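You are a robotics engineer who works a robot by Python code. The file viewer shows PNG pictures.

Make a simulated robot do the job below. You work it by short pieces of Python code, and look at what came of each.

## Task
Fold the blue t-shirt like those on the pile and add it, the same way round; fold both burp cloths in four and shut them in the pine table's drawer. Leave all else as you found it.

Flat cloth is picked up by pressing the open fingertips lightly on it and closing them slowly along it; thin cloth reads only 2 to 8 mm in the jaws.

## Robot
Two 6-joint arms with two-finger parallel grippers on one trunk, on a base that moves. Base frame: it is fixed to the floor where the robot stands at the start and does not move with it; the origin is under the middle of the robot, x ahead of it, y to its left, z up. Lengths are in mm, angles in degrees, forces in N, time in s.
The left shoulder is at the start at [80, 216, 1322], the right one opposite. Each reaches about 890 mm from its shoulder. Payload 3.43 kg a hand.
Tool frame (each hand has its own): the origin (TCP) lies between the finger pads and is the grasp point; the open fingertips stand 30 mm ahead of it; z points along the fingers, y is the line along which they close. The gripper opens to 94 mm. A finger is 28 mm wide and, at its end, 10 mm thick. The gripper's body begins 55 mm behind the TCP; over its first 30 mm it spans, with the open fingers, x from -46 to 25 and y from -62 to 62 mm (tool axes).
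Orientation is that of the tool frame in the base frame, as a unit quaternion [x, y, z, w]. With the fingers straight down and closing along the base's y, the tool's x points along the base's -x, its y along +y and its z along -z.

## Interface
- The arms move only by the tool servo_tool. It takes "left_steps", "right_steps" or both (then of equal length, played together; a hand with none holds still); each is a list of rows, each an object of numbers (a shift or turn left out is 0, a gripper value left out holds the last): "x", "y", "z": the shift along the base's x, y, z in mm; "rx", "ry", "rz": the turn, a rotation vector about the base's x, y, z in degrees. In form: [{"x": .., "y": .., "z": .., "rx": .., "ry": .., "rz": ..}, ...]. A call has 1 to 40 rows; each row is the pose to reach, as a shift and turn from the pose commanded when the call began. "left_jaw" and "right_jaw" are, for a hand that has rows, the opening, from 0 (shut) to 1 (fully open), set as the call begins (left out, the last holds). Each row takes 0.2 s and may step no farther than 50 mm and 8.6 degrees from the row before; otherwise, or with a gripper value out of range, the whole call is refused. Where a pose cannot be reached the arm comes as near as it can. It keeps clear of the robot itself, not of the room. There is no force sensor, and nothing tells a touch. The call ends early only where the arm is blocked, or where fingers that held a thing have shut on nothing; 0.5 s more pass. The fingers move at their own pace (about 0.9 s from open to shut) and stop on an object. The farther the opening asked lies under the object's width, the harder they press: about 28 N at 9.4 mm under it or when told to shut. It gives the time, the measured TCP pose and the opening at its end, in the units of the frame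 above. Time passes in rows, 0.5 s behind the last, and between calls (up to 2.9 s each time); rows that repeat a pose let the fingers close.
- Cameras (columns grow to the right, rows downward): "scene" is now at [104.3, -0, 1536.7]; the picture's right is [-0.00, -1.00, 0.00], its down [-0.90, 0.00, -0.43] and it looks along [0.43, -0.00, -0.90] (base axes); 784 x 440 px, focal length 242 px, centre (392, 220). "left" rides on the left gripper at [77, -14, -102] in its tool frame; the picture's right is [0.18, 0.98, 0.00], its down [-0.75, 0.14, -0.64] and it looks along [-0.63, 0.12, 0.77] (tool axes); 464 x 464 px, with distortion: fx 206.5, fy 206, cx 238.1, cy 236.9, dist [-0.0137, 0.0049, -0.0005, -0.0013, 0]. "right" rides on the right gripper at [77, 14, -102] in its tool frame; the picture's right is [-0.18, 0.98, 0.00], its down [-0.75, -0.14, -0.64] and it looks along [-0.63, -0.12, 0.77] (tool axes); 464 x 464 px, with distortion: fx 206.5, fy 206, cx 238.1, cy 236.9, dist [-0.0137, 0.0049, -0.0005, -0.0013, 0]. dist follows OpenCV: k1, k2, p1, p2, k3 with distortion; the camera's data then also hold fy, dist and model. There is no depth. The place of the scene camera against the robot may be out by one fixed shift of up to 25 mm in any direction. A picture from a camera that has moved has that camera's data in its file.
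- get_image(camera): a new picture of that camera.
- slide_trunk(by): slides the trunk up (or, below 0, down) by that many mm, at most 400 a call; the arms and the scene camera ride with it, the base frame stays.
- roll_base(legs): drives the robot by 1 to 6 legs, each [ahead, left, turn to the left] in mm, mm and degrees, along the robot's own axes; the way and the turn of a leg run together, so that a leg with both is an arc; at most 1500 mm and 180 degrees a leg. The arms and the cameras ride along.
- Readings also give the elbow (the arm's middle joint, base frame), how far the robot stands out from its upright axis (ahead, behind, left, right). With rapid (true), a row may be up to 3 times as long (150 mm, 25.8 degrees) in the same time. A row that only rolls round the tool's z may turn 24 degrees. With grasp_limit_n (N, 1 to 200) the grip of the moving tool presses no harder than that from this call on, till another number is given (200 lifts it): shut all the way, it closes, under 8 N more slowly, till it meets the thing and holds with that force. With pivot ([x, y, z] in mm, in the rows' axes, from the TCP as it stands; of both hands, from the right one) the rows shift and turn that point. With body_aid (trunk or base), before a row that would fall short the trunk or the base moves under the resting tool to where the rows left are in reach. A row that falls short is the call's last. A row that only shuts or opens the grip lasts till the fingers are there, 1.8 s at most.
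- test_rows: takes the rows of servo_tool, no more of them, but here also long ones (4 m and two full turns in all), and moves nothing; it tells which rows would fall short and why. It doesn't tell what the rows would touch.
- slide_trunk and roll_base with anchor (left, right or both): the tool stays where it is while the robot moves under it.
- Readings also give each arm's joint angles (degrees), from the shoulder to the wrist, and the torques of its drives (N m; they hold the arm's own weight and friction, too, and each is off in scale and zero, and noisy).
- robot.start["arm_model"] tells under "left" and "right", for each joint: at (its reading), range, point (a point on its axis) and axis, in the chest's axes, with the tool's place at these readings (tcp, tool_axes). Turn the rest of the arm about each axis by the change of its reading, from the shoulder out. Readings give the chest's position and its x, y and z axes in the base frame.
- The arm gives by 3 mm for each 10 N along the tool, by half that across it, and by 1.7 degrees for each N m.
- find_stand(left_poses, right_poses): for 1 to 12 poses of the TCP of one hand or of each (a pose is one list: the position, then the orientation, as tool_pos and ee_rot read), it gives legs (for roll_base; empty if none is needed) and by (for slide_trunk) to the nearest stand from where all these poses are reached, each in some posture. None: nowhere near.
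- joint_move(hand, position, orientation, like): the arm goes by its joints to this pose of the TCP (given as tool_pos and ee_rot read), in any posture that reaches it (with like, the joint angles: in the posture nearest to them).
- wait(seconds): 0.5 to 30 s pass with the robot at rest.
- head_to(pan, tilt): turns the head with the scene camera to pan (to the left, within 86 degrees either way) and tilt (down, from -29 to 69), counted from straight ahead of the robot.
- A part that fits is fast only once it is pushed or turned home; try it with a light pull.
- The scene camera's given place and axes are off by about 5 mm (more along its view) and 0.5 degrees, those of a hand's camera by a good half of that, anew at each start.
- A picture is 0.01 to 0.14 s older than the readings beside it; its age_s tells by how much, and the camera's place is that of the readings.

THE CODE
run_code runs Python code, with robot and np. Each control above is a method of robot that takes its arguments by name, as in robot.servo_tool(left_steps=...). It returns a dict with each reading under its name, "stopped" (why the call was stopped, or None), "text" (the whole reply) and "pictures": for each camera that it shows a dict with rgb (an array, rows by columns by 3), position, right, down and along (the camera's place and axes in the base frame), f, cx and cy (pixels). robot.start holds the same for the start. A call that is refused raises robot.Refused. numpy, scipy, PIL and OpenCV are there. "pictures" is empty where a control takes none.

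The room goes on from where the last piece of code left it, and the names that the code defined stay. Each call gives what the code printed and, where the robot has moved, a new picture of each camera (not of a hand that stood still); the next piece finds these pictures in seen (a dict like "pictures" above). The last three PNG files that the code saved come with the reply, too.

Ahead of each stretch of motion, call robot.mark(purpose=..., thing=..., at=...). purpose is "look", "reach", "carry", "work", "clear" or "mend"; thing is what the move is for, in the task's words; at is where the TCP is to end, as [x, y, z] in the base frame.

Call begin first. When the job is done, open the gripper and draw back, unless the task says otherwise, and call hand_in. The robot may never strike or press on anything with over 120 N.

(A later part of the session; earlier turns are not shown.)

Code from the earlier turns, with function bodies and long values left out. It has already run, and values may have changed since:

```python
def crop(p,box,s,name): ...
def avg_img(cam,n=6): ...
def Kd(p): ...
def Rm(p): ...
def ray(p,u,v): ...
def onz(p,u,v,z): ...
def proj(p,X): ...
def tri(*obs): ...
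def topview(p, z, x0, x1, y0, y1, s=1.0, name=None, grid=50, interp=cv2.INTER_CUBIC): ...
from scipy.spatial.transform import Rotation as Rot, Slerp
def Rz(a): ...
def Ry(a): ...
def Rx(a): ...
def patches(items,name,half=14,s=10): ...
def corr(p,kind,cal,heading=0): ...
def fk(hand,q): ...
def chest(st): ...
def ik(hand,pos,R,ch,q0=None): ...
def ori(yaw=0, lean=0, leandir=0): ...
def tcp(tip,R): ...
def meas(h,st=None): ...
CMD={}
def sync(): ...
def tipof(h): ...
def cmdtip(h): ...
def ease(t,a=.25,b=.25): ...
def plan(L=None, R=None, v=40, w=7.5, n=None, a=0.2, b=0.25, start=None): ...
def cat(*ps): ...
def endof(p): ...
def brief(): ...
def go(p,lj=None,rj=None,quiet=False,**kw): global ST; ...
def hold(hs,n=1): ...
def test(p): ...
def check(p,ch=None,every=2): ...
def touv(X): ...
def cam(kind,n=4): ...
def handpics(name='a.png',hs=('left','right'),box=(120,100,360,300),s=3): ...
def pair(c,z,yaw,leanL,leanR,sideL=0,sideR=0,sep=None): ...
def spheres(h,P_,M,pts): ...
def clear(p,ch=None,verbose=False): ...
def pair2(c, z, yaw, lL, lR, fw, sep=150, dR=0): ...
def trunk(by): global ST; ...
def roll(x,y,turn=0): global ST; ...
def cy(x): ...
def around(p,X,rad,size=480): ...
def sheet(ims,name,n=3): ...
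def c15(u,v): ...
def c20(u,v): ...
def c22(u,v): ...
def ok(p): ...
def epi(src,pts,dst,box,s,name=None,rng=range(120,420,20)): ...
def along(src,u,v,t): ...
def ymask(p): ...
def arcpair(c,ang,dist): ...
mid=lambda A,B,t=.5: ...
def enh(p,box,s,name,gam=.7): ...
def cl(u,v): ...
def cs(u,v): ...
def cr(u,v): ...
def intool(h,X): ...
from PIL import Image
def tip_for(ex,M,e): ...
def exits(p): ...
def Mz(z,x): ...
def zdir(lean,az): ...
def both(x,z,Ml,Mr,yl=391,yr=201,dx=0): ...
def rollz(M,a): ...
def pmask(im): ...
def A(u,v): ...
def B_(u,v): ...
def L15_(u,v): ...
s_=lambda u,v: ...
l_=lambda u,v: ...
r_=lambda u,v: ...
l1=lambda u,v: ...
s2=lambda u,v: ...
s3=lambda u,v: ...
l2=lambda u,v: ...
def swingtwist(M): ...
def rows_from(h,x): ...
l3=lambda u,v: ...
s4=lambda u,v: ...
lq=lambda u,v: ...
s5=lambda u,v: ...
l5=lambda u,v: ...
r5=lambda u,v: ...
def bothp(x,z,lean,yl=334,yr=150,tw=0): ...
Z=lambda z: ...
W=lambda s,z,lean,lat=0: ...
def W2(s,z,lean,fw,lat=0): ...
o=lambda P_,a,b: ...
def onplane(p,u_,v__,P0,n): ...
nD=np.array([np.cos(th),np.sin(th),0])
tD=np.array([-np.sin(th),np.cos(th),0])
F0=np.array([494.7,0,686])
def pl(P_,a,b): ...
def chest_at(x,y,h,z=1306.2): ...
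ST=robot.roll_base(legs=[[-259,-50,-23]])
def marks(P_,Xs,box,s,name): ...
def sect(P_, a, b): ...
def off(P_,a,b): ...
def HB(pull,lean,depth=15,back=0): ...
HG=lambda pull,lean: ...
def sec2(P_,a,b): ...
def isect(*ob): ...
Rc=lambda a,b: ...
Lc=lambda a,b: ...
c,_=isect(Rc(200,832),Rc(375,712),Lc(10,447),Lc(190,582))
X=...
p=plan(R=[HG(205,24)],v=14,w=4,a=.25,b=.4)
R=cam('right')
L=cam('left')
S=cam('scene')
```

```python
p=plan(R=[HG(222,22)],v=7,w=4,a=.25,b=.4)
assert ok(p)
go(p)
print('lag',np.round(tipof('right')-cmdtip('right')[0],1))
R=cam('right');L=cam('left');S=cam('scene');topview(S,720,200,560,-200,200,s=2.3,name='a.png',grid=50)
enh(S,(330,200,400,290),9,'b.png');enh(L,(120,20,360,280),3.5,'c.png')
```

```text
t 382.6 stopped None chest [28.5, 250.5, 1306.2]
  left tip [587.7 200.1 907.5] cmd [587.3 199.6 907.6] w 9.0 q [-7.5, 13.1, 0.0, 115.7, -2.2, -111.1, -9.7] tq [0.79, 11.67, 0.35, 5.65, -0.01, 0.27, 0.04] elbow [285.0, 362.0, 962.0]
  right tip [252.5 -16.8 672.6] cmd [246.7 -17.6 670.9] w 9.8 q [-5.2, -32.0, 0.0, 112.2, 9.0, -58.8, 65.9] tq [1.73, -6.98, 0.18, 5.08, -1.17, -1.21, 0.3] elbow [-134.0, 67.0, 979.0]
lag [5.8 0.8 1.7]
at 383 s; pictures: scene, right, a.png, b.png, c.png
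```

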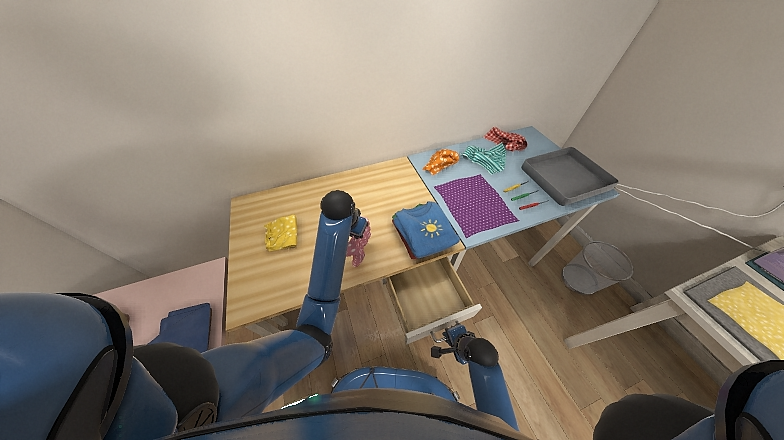

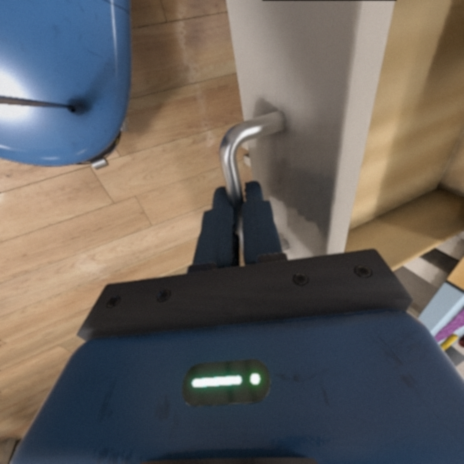

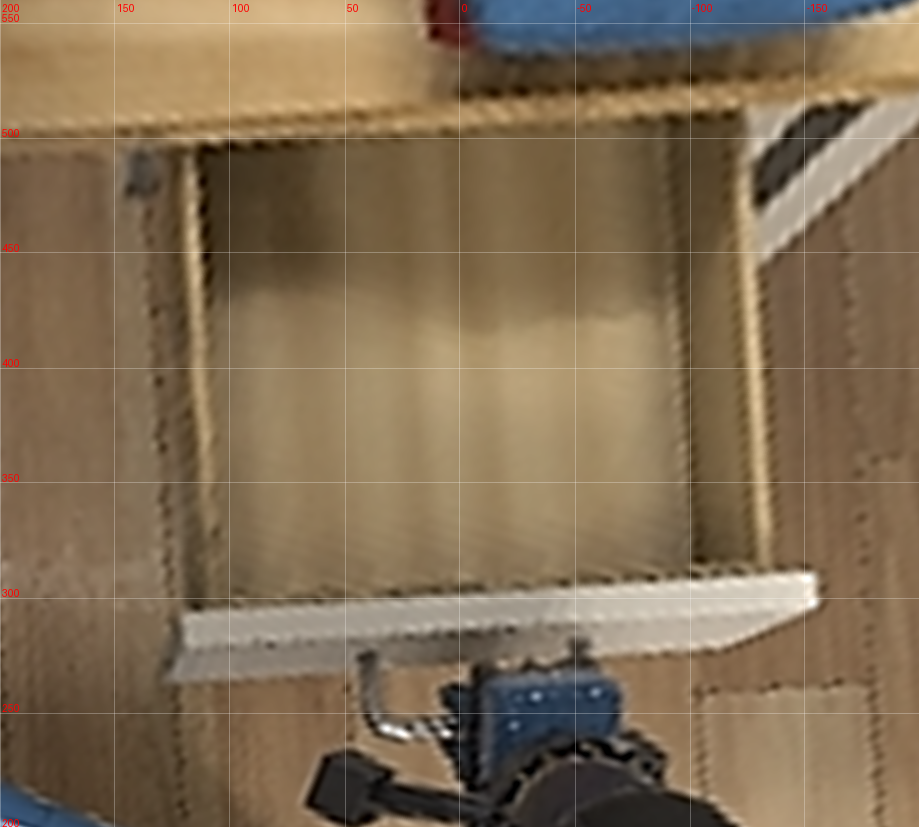

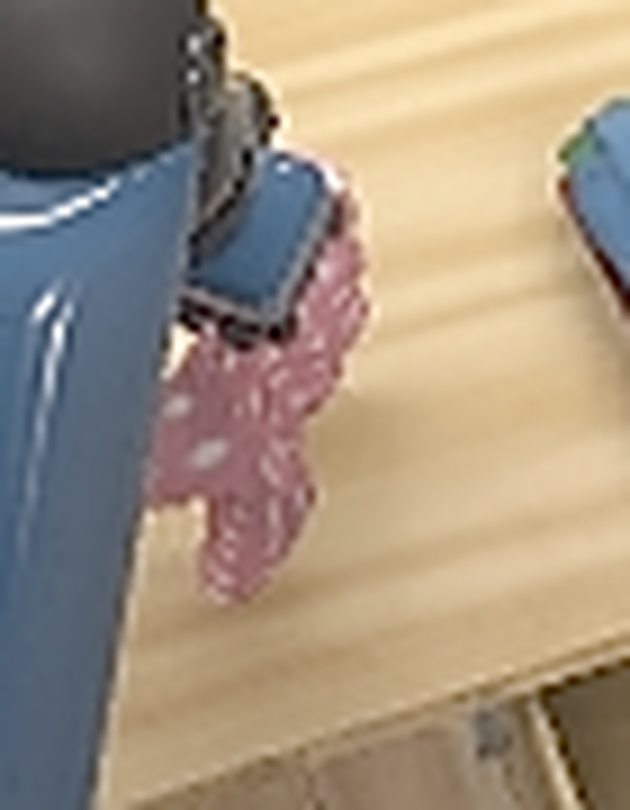

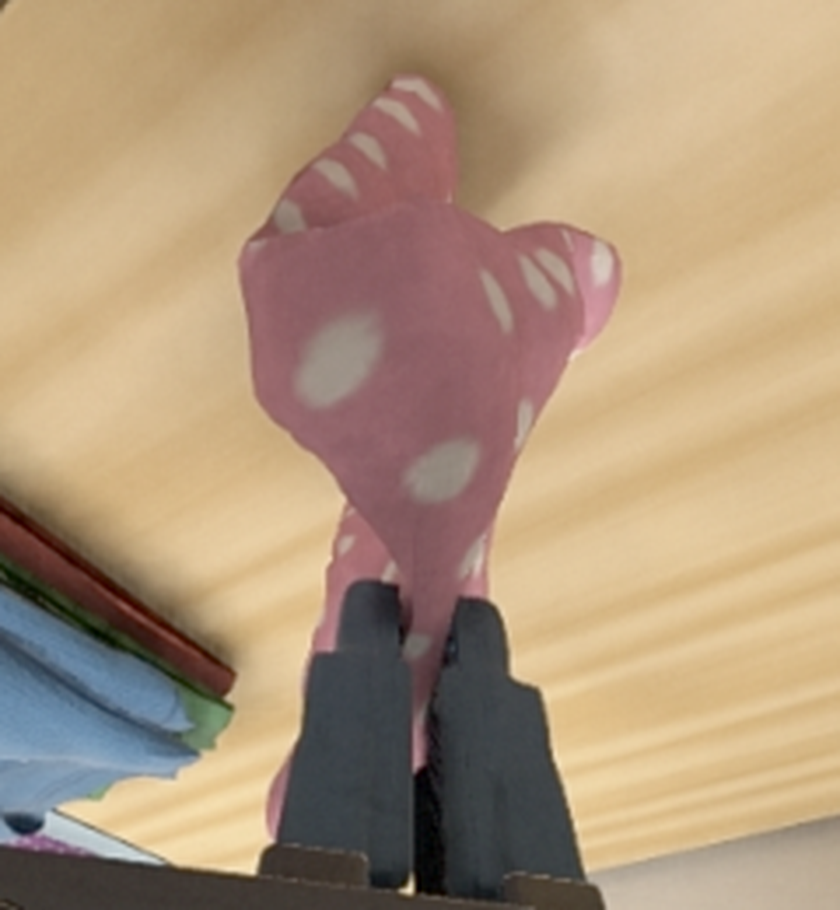

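```python
def D(t,z,lean=0,fw=0,n=-100,yaw=3.6):
    M=Rot.from_rotvec(-tD*np.radians(fw)).as_matrix()@ori(yaw,lean,93.6)
    P_=F0+n*nD+t*tD;P_[2]=z;return (P_,M)
print(D(0,0,0,10)[1][:,2],D(0,0,10,0)[1][:,2])
q=ST['left_joint angles']
for a in((70,850,-10,12),(60,830,-5,8),(50,800,0,4),(45,780,5,2),(45,780,15,2),(42,750,15,0),(42,750,25,0),(42,735,20,0),(42,735,30,0),(0,695,20,0),(0,695,14,0),(-38,657,8,0),(-38,657,12,0),(-75,654,-6,0)):
    t,M=D(*a);q,e,pts=ik('left',tcp(t,M),M,chest(ST),q);print(a,np.round(q),round(e,1),np.round(pts[3]))
```

```text
[ 0.2  0.  -1. ] [-0.   0.2 -1. ]
(70, 850, -10, 12) [ -42.    4.    0.  116.   -7. -106.   63.] 0.0 [211. 364. 947.]
(60, 830, -5, 8) [ -41.    8.    0.  108.   -6. -109.   64.] 0.0 [223. 341. 953.]
(50, 800, 0, 4) [ -41.   12.    0.   98.   -4. -109.   65.] 0.0 [234. 320. 960.]
(45, 780, 5, 2) [ -41.   16.    0.   89.   -4. -109.   66.] 0.0 [243. 300. 968.]
(45, 780, 15, 2) [ -43.   22.    0.   79.   -8. -114.   67.] 0.0 [254. 267. 984.]
(42, 750, 15, 0) [ -42.   23.    0.   72.   -6. -109.   67.] 0.0 [258. 263. 986.]
(42, 750, 25, 0) [ -44.   30.    0.   58.   -9. -111.   68.] 0.0 [ 270.  225. 1011.]
(42, 735, 20, 0) [ -43.   27.    0.   62.   -8. -108.   68.] 0.0 [265. 243. 998.]
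(42, 735, 30, 0) [ -45.   36.    0.   44.  -10. -108.   70.] 0.0 [ 279.  199. 1033.]
(0, 695, 20, 0) [-45.  40.   0.  31.  -7. -90.  72.] 0.0 [ 287.  178. 1054.]
(0, 695, 14, 0) [-44.  32.   0.  47.  -5. -92.  70.] 0.0 [ 274.  215. 1019.]
(-38, 657, 8, 0) [-44.  45.   0.  16.  -3. -69.  71.] 0.0 [ 296.  161. 1076.]
(-38, 657, 12, 0) [-45.  47.   0.  13.  -4. -69.  72.] 10.0 [ 296.  153. 1086.]
(-75, 654, -6, 0) [-44.  35.   0.  36.   2. -65.  68.] 0.0 [ 280.  205. 1029.]
at 383 s; pictures: none, as the robot has not moved
```

```python
t0,M0=cmdtip('left')
W1=(np.array([480,150,890.]),Rot.from_rotvec([0,-np.radians(16),0]).as_matrix()@ori(-20,10,-86))
p=plan(L=[W1,D(62,848,-8,10),D(50,805,2,3),D(50,762,16,0)],v=24,w=5)
print(len(p['left']));check(p,every=3);assert ok(p)
pp=dict(p);pp['right']=[CMD['right']]*len(p['left']);clear(pp)
```

```text
21
left 0 [576. 202. 936.] q [  -8.   13.    0.  116.   -2. -111.   -9.] err 0.0 elbow [284. 362. 961.]
left 3 [535. 189. 931.] q [ -13.    8.    0.  121.   -3. -111.    1.] err 0.0 elbow [256. 370. 953.]
left 6 [475. 157. 919.] q [ -22.    3.    0.  125.   -5. -109.   20.] err 0.0 elbow [221. 383. 946.]
left 9 [417. 105. 903.] q [ -35.    4.    0.  122.   -7. -110.   44.] err 0.0 elbow [216. 370. 947.]
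left 12 [386.  59. 877.] q [ -42.    7.    0.  113.   -6. -109.   64.] err 0.0 elbow [219. 348. 951.]
left 15 [391.  41. 826.] q [ -41.   15.    0.   93.   -4. -111.   65.] err 0.0 elbow [242. 304. 966.]
left 18 [392.  36. 796.] q [ -42.   21.    0.   78.   -6. -112.   66.] err 0.0 elbow [254. 273. 981.]
left 20 [392.  35. 791.] q [ -42.   22.    0.   75.   -7. -112.   66.] err 0.0 elbow [257. 267. 984.]
arm gap [266, 265, 264, 263, 256, 249, 229, 207, 185, 161, 134, 113, 102, 96, 91, 88, 83, 80, 79, 77, 77]
over table [215, 214, 213, 212, 209, 204, 198, 204, 197, 999, 999, 999, 999, 999, 999, 999, 999, 999, 999, 999, 999]
at 383 s; pictures: scene
```

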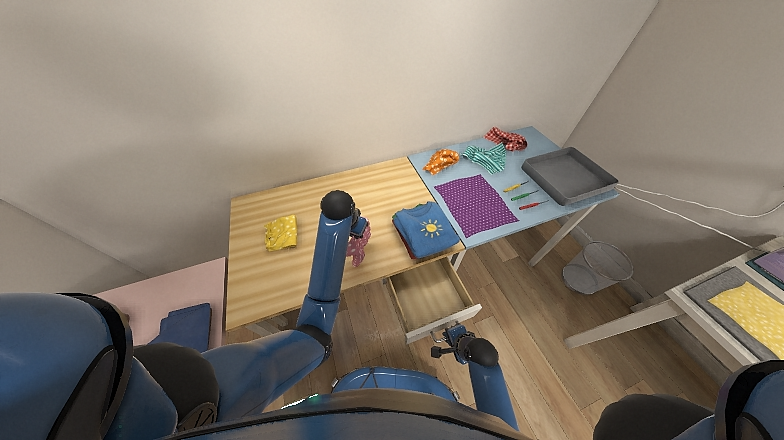

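```python
N0=-92
p=plan(L=[W1,D(62,848,-8,10,N0-6),D(50,805,2,3,N0-3),D(50,762,16,-1,N0)],R=[HG(220,23),HG(218,26),HG(217,28),HG(216.5,29)],v=24,w=5)
pl2=plan(L=[D(50,738,22,-2,N0),D(12,696,16,-3,N0),D(-24,658,6,-3,N0)],R=[HG(216.5,29)]*3,v=14,w=4,start=endof(p))
print(len(p['left']),len(pl2['left']));print(ok(cat(p,pl2)));clear(pl2);check({'right':p['right']},every=7)
```

```text
21 13
True
arm gap [89, 83, 74, 67, 61, 57, 53, 50, 47, 45, 44, 43, 43]
over table [999, 999, 999, 999, 999, 999, 999, 999, 999, 999, 999, 999, 999]
right 0 [236. -18. 699.] q [ -4. -32.   0. 112.   9. -60.  66.] err 0.0 elbow [-133.   70.  980.]
right 7 [237. -18. 699.] q [ -4. -32.   0. 112.  10. -58.  65.] err 0.0 elbow [-134.   71.  981.]
right 14 [239. -18. 698.] q [ -2. -34.   0. 111.  14. -53.  61.] err 0.0 elbow [-140.   79.  985.]
right 20 [239. -18. 698.] q [ -1. -34.   0. 111.  15. -51.  59.] err 0.0 elbow [-141.   82.  986.]
at 383 s; pictures: scene
```

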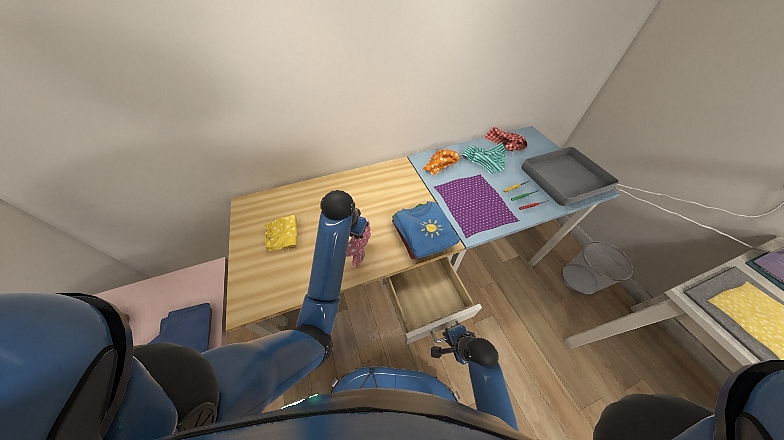

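```python
robot.mark(purpose='carry',thing='pink burp cloth',at=[float(x) for x in tcp(*D(-24,658,6,-3,N0))])
go(p)
R=cam('right');L=cam('left');S=cam('scene')
enh(S,(360,230,500,350),7,'a.png');enh(L,(100,0,380,280),3.3,'c.png');enh(R,(280,0,464,230),4,'b.png')
```

```text
t 387.3 stopped None chest [27.2, 250.5, 1306.2]
  left tip [399.2  44.6 762.1] cmd [399.7  44.1 762. ] w 8.6 q [-40.8, 22.6, 0.0, 74.5, -5.8, -111.9, 64.9] tq [0.08, 15.31, 0.39, 5.86, -0.15, -0.19, 0.01] elbow [261.0, 266.0, 986.0]
  right tip [253.9 -16.5 673.1] cmd [254.  -17.1 671.7] w 9.8 q [-1.6, -34.2, 0.0, 111.3, 14.9, -51.2, 58.6] tq [0.87, -2.65, 0.02, 6.47, -0.17, 0.4, 0.22] elbow [-142.0, 81.0, 986.0]
at 388 s; pictures: scene, right, left, a.png, c.png, b.png
```

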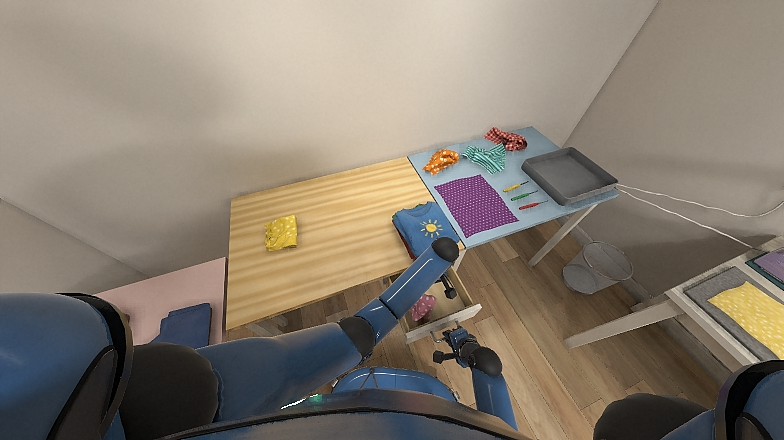

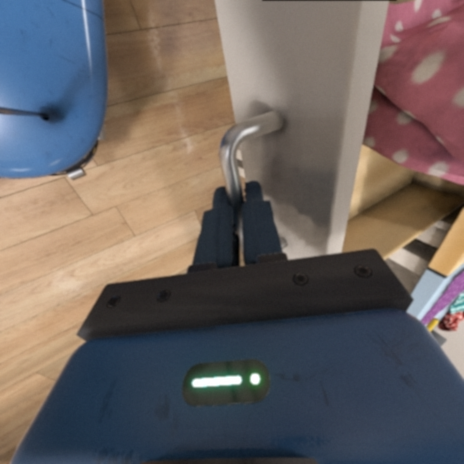

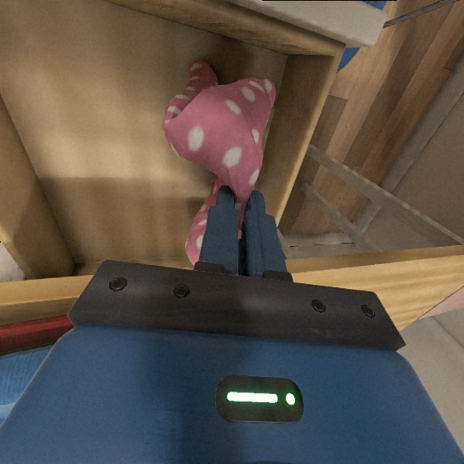

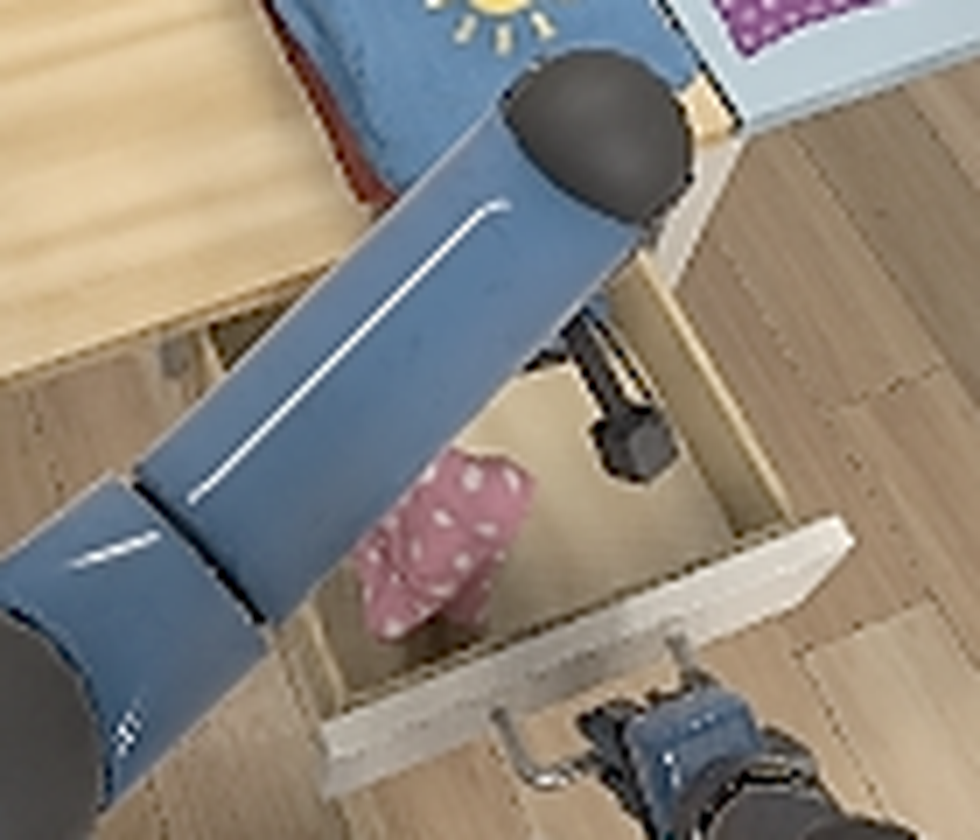

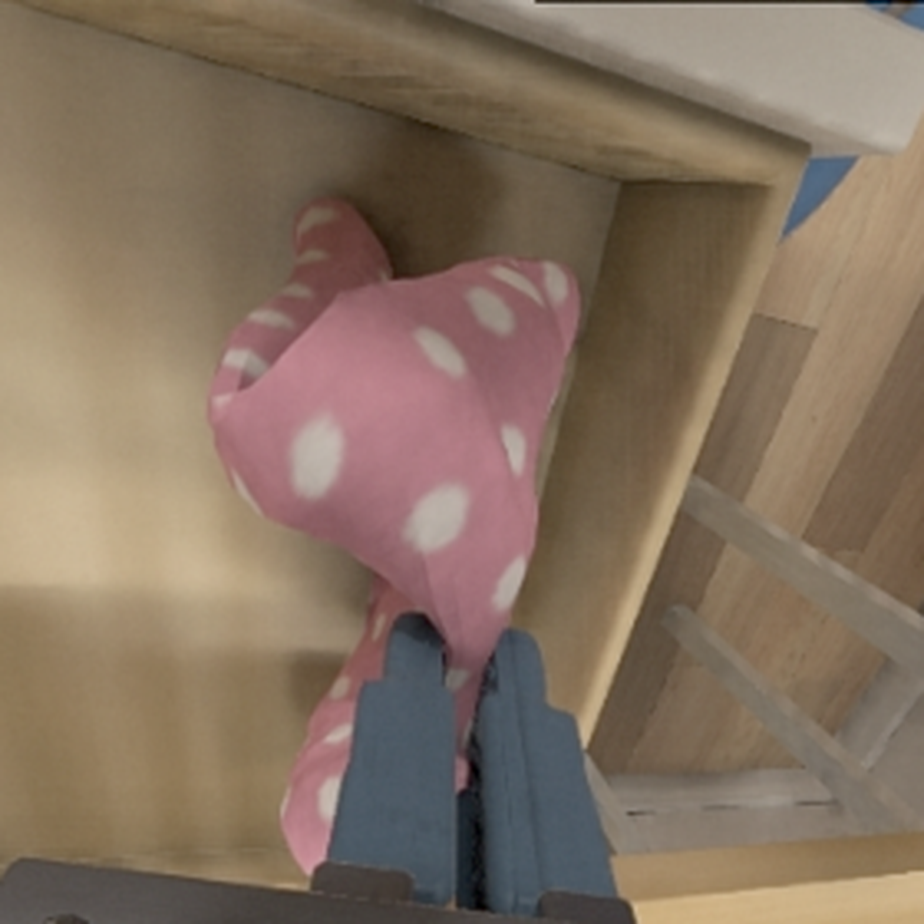

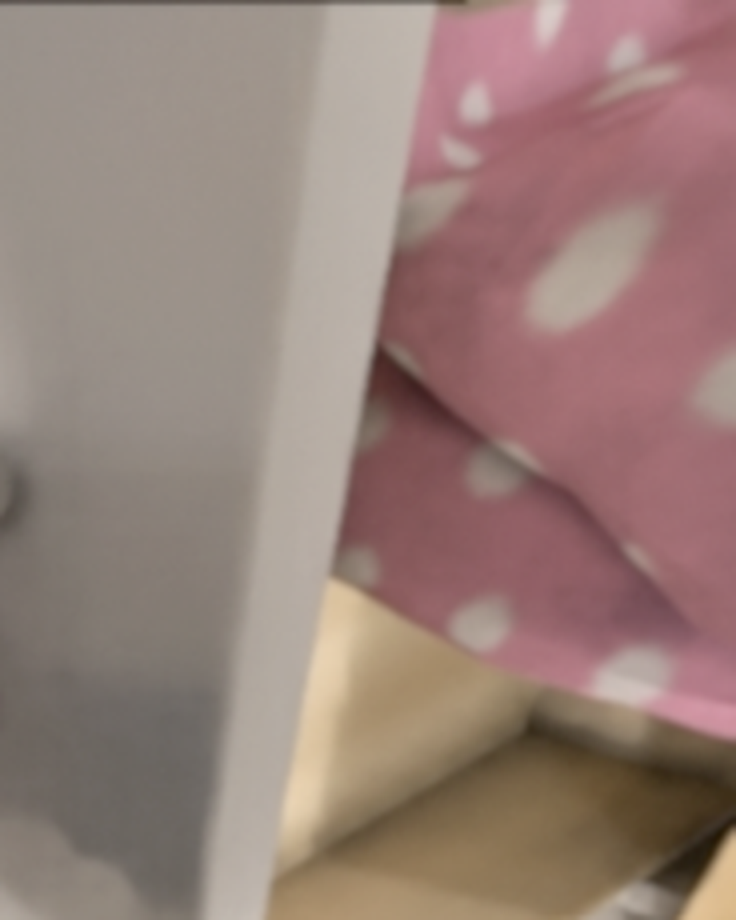

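```python
Lc=lambda a,b:(L,100+a/3.3-.5,b/3.3-.5);Sc=lambda a,b:(S,360+a/7-.5,230+b/7-.5)
ntz=lambda X:np.round([(X-F0)@nD,(X-F0)@tD,X[2]],1)
for z in(640,644,648,652):
    print(z,'corner',ntz(onz(*Lc(622,182),z)),'left',ntz(onz(*Lc(545,470),z)),'right',ntz(onz(L,30,187,z)),ntz(onz(L,76,265,z)))
print('rim',ntz(onz(*Lc(772,187),718)),ntz(onz(*Lc(585,735),718)))
for nm,a,b in(('low half',(325,203),(478,622)),('top half',(570,275),(385,636)),('spine end',(212,405),(533,490))):
    X,e=tri(Lc(*a),Sc(*b));print(nm,ntz(X),e)
print(ntz(tipof('left')))
enh(L,(0,100,160,300),5,'a.png')
```

```text
640 corner [-187.8  118.1  640. ] left [-105.2  116.5  640. ] right [ -33.2 -134.5  640. ] [  88.8 -125.2  640. ]
644 corner [-187.4  116.1  644. ] left [-106.2  114.6  644. ] right [ -35.3 -132.3  644. ] [  84.6 -123.2  644. ]
648 corner [-187.1  114.2  648. ] left [-107.2  112.7  648. ] right [ -37.5 -130.2  648. ] [  80.5 -121.2  648. ]
652 corner [-186.8  112.3  652. ] left [-108.2  110.8  652. ] right [ -39.7 -128.   652. ] [  76.4 -119.2  652. ]
rim [-187.2  115.5  718. ] [-40.6 119.3 718. ]
low half [-165.2   30.3  657.1] [1.6, 1.6]
top half [-163.1   84.6  694.8] [1.1, 1.1]
spine end [-136.    -0.1  745.4] [0.6, 0.6]
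[-92.5  50.5 762.1]
at 388 s; pictures: a.png
```

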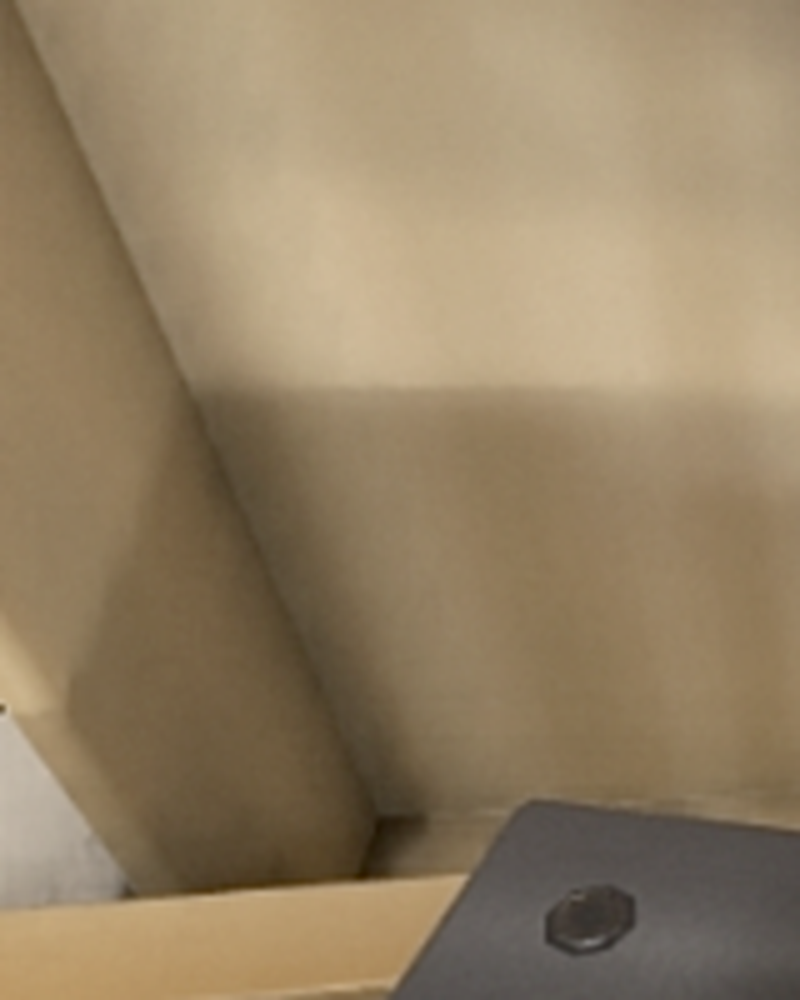

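```python
p=plan(L=[D(60,753,22,-1,N0),D(40,741,21,-2,N0),D(5,716,15,-3,N0),D(-30,686,7,-3,N0),D(-55,661,1,-3,N0)],v=13,w=4)
print(len(p['left']));assert ok(p)
pp=dict(p);pp['right']=[CMD['right']]*len(p['left']);clear(pp)
go(p)
R=cam('right');L=cam('left');S=cam('scene')
enh(S,(360,230,500,350),7,'a.png');enh(L,(100,0,420,280),3,'c.png');topview(L,653,290,540,-140,130,s=3.2,name='b.png',grid=20)
```

```text
17
arm gap [90, 87, 81, 78, 74, 71, 68, 65, 63, 60, 57, 55, 53, 52, 51, 51, 51]
over table [999, 999, 999, 999, 999, 999, 999, 999, 999, 999, 999, 999, 999, 999, 999, 999, 999]
t 391.4 stopped None chest [27.2, 250.6, 1306.2]
  left tip [406.  -60.3 662. ] cmd [406.3 -60.7 661. ] w 8.6 q [-41.9, 39.2, 0.0, 29.0, 2.5, -70.5, 66.5] tq [0.69, 17.69, 0.01, 5.19, 0.05, -0.22, 0.04] elbow [295.0, 188.0, 1049.0]
  right tip [254.  -16.6 673.1] cmd [254.  -17.1 671.7] w 9.8 q [-1.8, -34.3, 0.0, 111.3, 14.7, -50.9, 59.0] tq [1.13, -2.81, 0.2, 5.96, -0.26, 0.17, 0.17] elbow [-142.9, 80.0, 986.0]
at 391 s; pictures: scene, left, a.png, c.png, b.png
```

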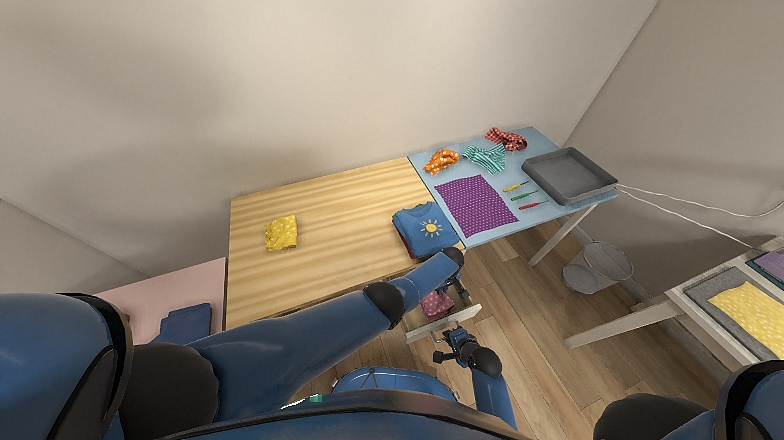

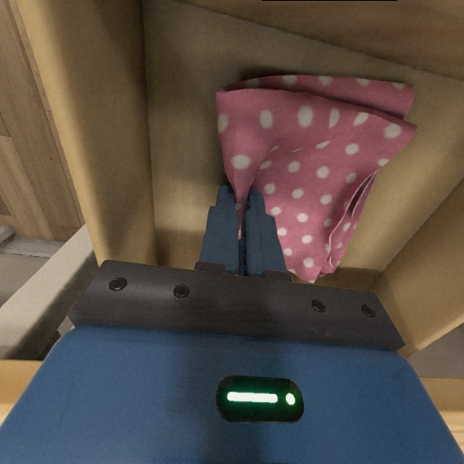

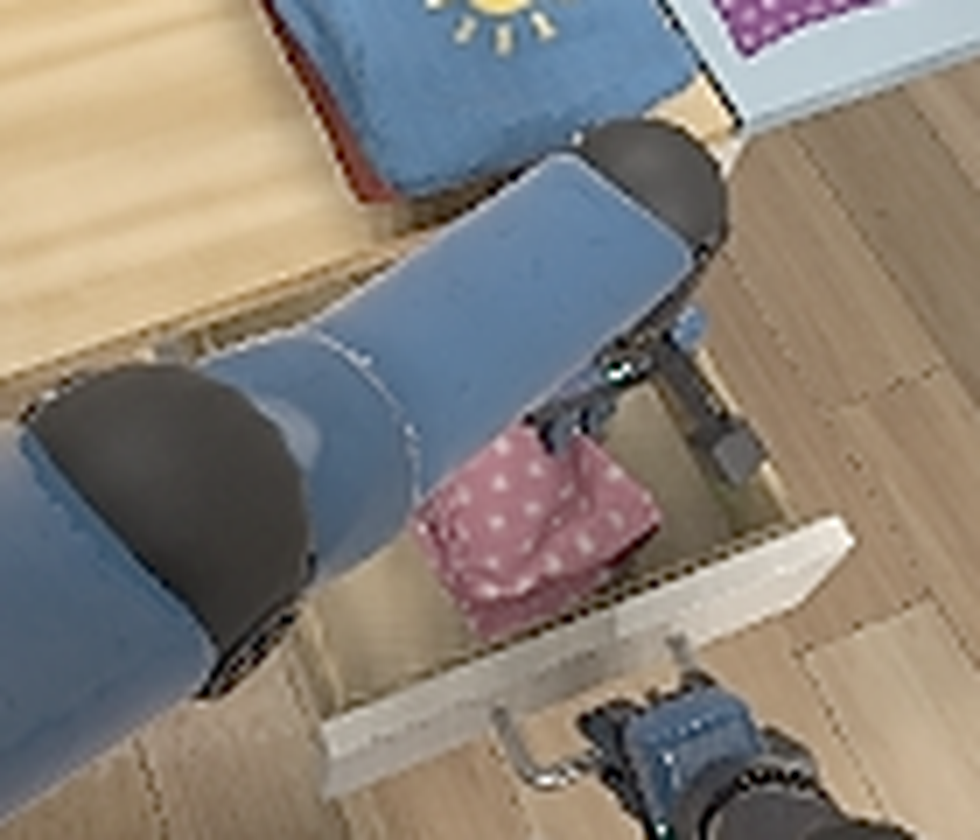

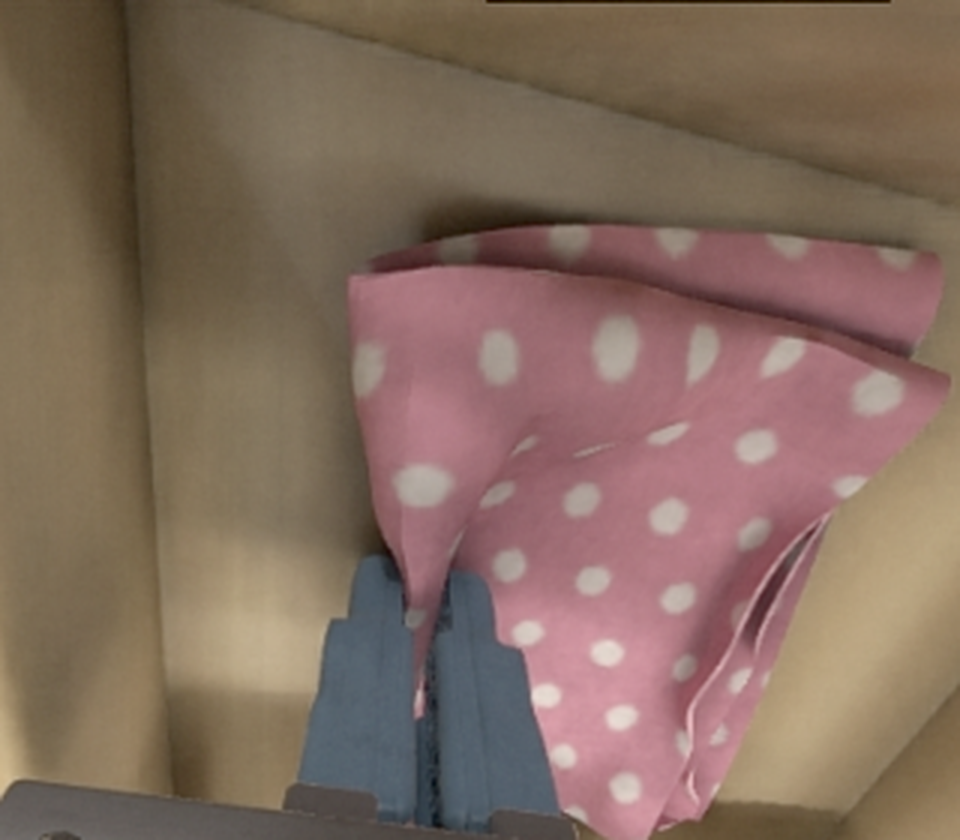

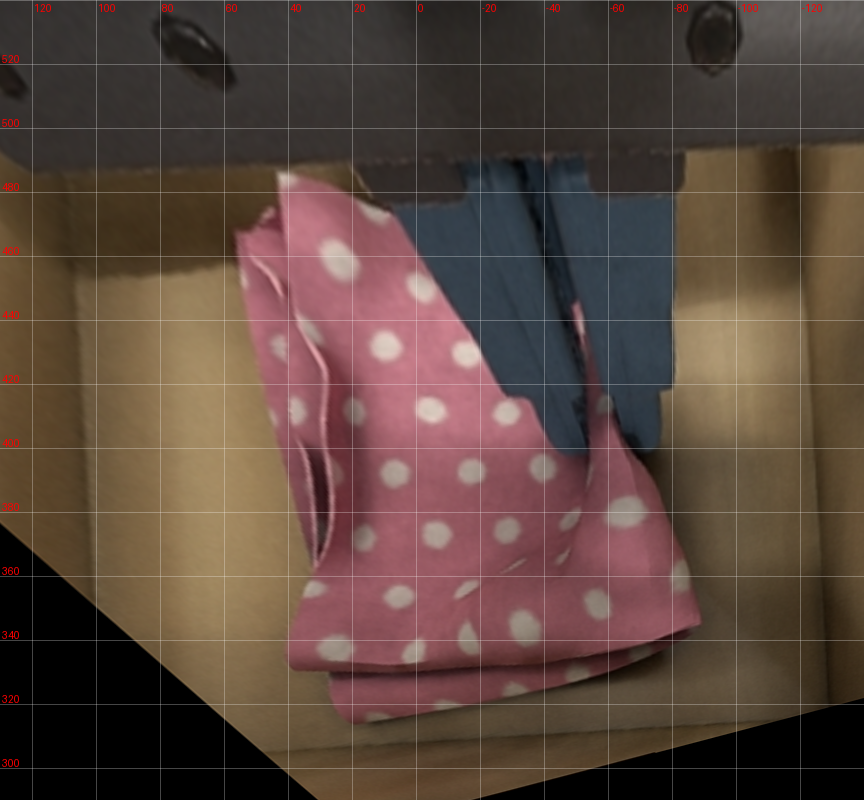

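```python
p2=plan(L=[D(-66,659,-3,-3,N0),D(-84,660,-8,-3,N0),D(-84,682,-9,-2,N0),D(-55,745,-9,0,N0-3),D(-10,800,-10,5,N0-5)],v=13,w=4,b=.15)
p=cat(hold(['left'],2),p2)
print(len(p['left']));assert ok(p)
robot.mark(purpose='clear',thing='pink burp cloth',at=[float(x) for x in p['left'][-1][0]])
go(p,lj=23)
R=cam('right');L=cam('left');S=cam('scene')
enh(S,(360,230,500,350),7,'a.png');enh(L,(100,0,380,240),3.5,'c.png');topview(L,653,290,540,-140,130,s=3.2,name='b.png',grid=20)
```

```text
21
t 396.1 stopped None chest [27.2, 250.6, 1306.2]
  left tip [398.2 -15.7 800.5] cmd [398.5 -16.1 800. ] w 23.4 q [-41.9, 14.7, 0.0, 93.9, -0.6, -97.2, 66.8] tq [0.91, 12.86, 0.66, 6.05, -0.04, 0.13, -0.02] elbow [238.0, 305.0, 965.0]
  right tip [254.  -16.6 673. ] cmd [254.  -17.1 671.7] w 9.8 q [-1.6, -34.2, 0.0, 111.2, 14.9, -51.1, 58.7] tq [0.67, -3.26, 0.15, 5.17, -0.45, 0.21, 0.5] elbow [-142.0, 81.0, 986.0]
at 396 s; pictures: scene, left, a.png, c.png, b.png
```

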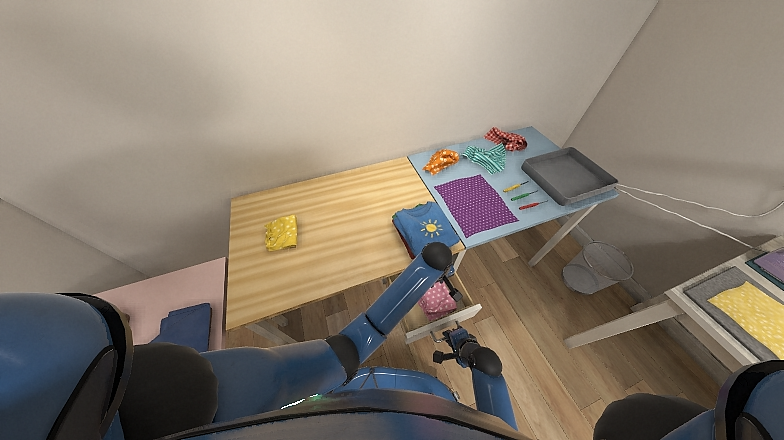

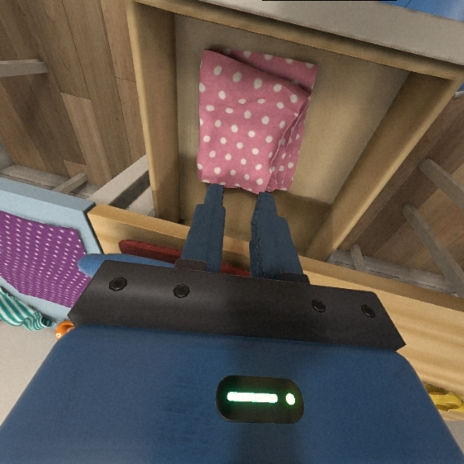

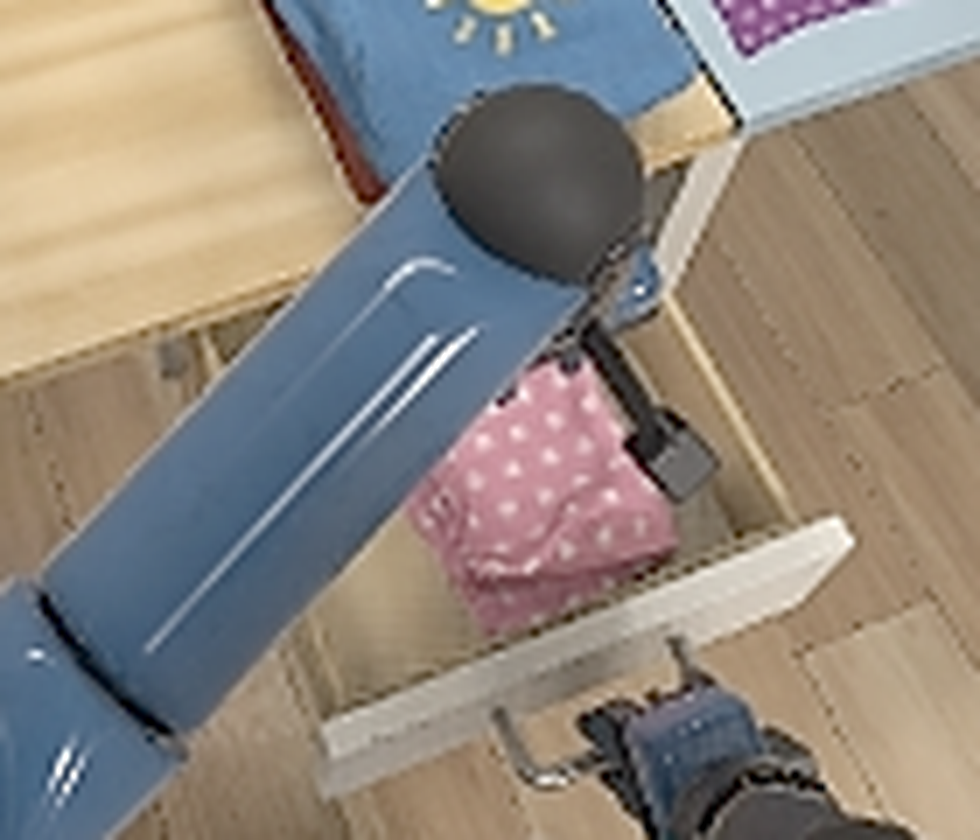

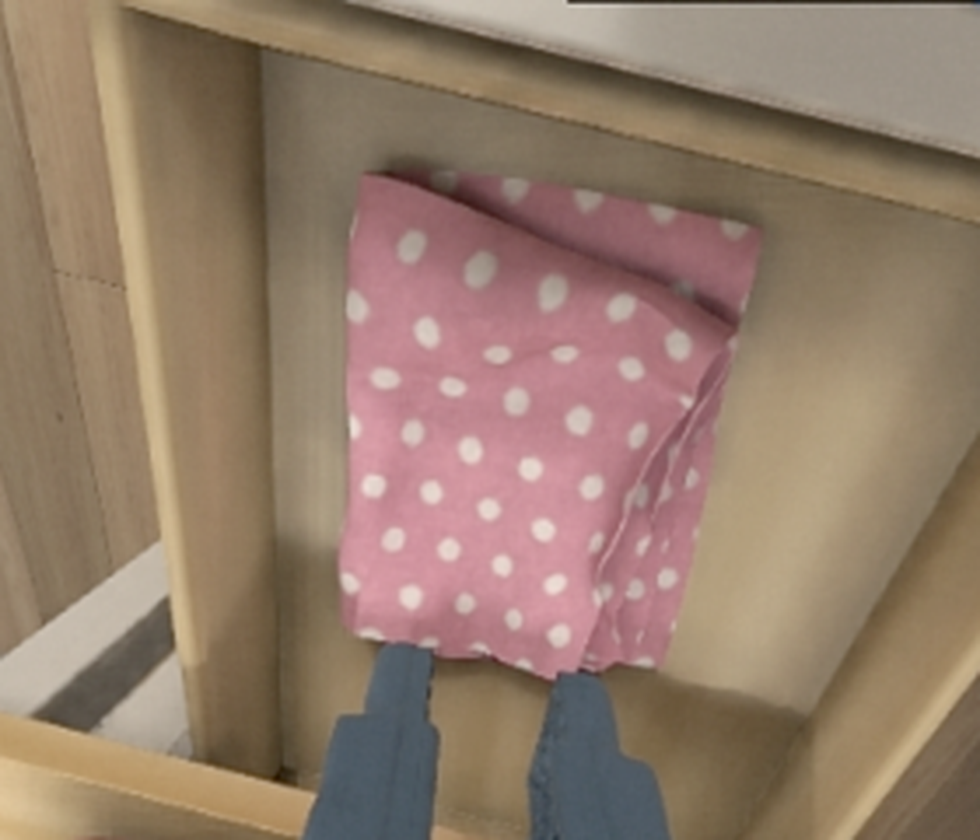

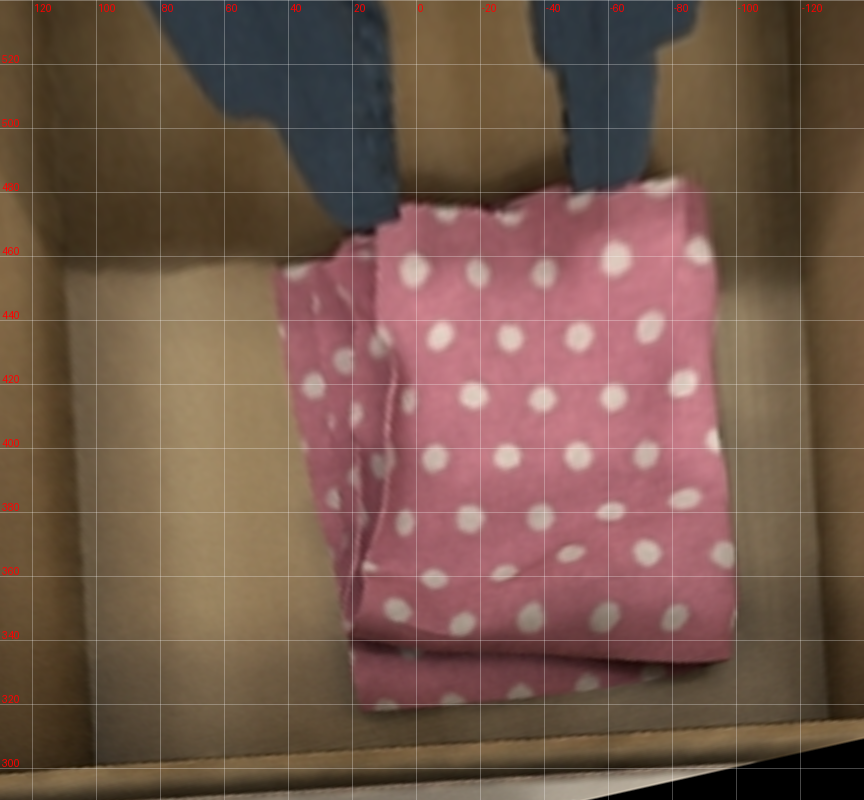

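```python
Ld2=cam('left',8);Sd2=cam('scene',8)
im=topview(Ld2,655,300,500,-30,70,s=5,name='a.png',grid=20)
a=Ld2['rgb'][50:205,235:330].astype(float);a=np.clip((a-40)*1.8,0,255).astype(np.uint8)
Image.fromarray(a).resize((95*7,155*7),Image.LANCZOS).save('b.png')
print(np.round(Ld2['position']))
Lc=lambda a,b:(Ld2,100+a/3.5-.5,b/3.5-.5);Sc=lambda a,b:(Sd2,360+a/7-.5,230+b/7-.5)
for nm,a,b in(('low near',(762,228),(484,636)),('top near',(737,330),(463,578)),('spine near',(363,175),(678,548))):
    X,e=tri(Lc(*a),Sc(*b));print(nm,np.round(X),e)
```

```text
[311. -13. 925.]
low near [320.  18. 654.] [3.1, 3.1]
top near [344.  21. 670.] [5.2, 5.2]
spine near [335. -96. 654.] [1.4, 1.4]
at 396 s; pictures: a.png, b.png
```

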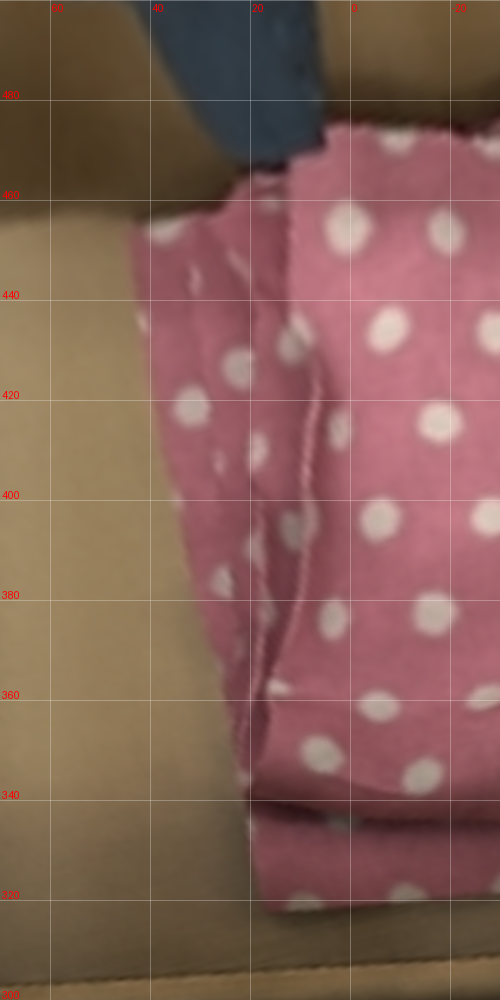

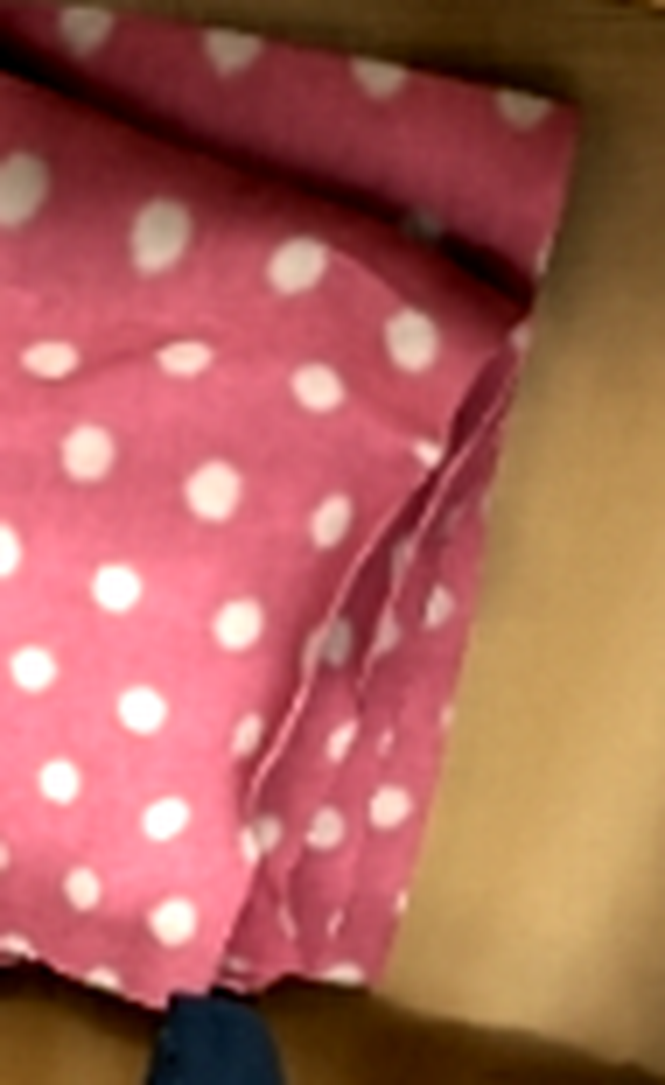

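```python
p=plan(L=[D(-45,720,-4,2,-76),D(-50,672,0,1,-70),D(-50,655.5,0,1,-70)],v=22,w=4,a=.2,b=.45)
print(len(p['left']));assert ok(p)
robot.mark(purpose='mend',thing='pink burp cloth',at=[float(x) for x in tcp(*D(-28,655.5,0,1,-74))])
go(p)
L=cam('left');Lm0=L
enh(L,(100,0,420,280),3,'c.png');topview(L,656,290,540,-140,130,s=3.2,name='b.png',grid=20)
```

```text
11
t 398.7 stopped None chest [27.0, 250.8, 1306.3]
  left tip [427.5 -53.8 656.8] cmd [428.  -54.3 655.5] w 23.4 q [-40.9, 37.2, 0.0, 31.9, -0.8, -68.6, 66.7] tq [0.62, 17.57, 0.56, 5.36, 0.01, 0.01, -0.01] elbow [295.0, 199.0, 1040.0]
  right tip [253.9 -16.6 673. ] cmd [254.  -17.1 671.7] w 9.8 q [-1.7, -34.3, 0.0, 111.2, 14.7, -50.9, 58.9] tq [0.62, -3.96, 0.07, 5.71, -0.44, 0.06, 0.33] elbow [-143.0, 81.0, 986.0]
at 399 s; pictures: scene, left, c.png, b.png
```

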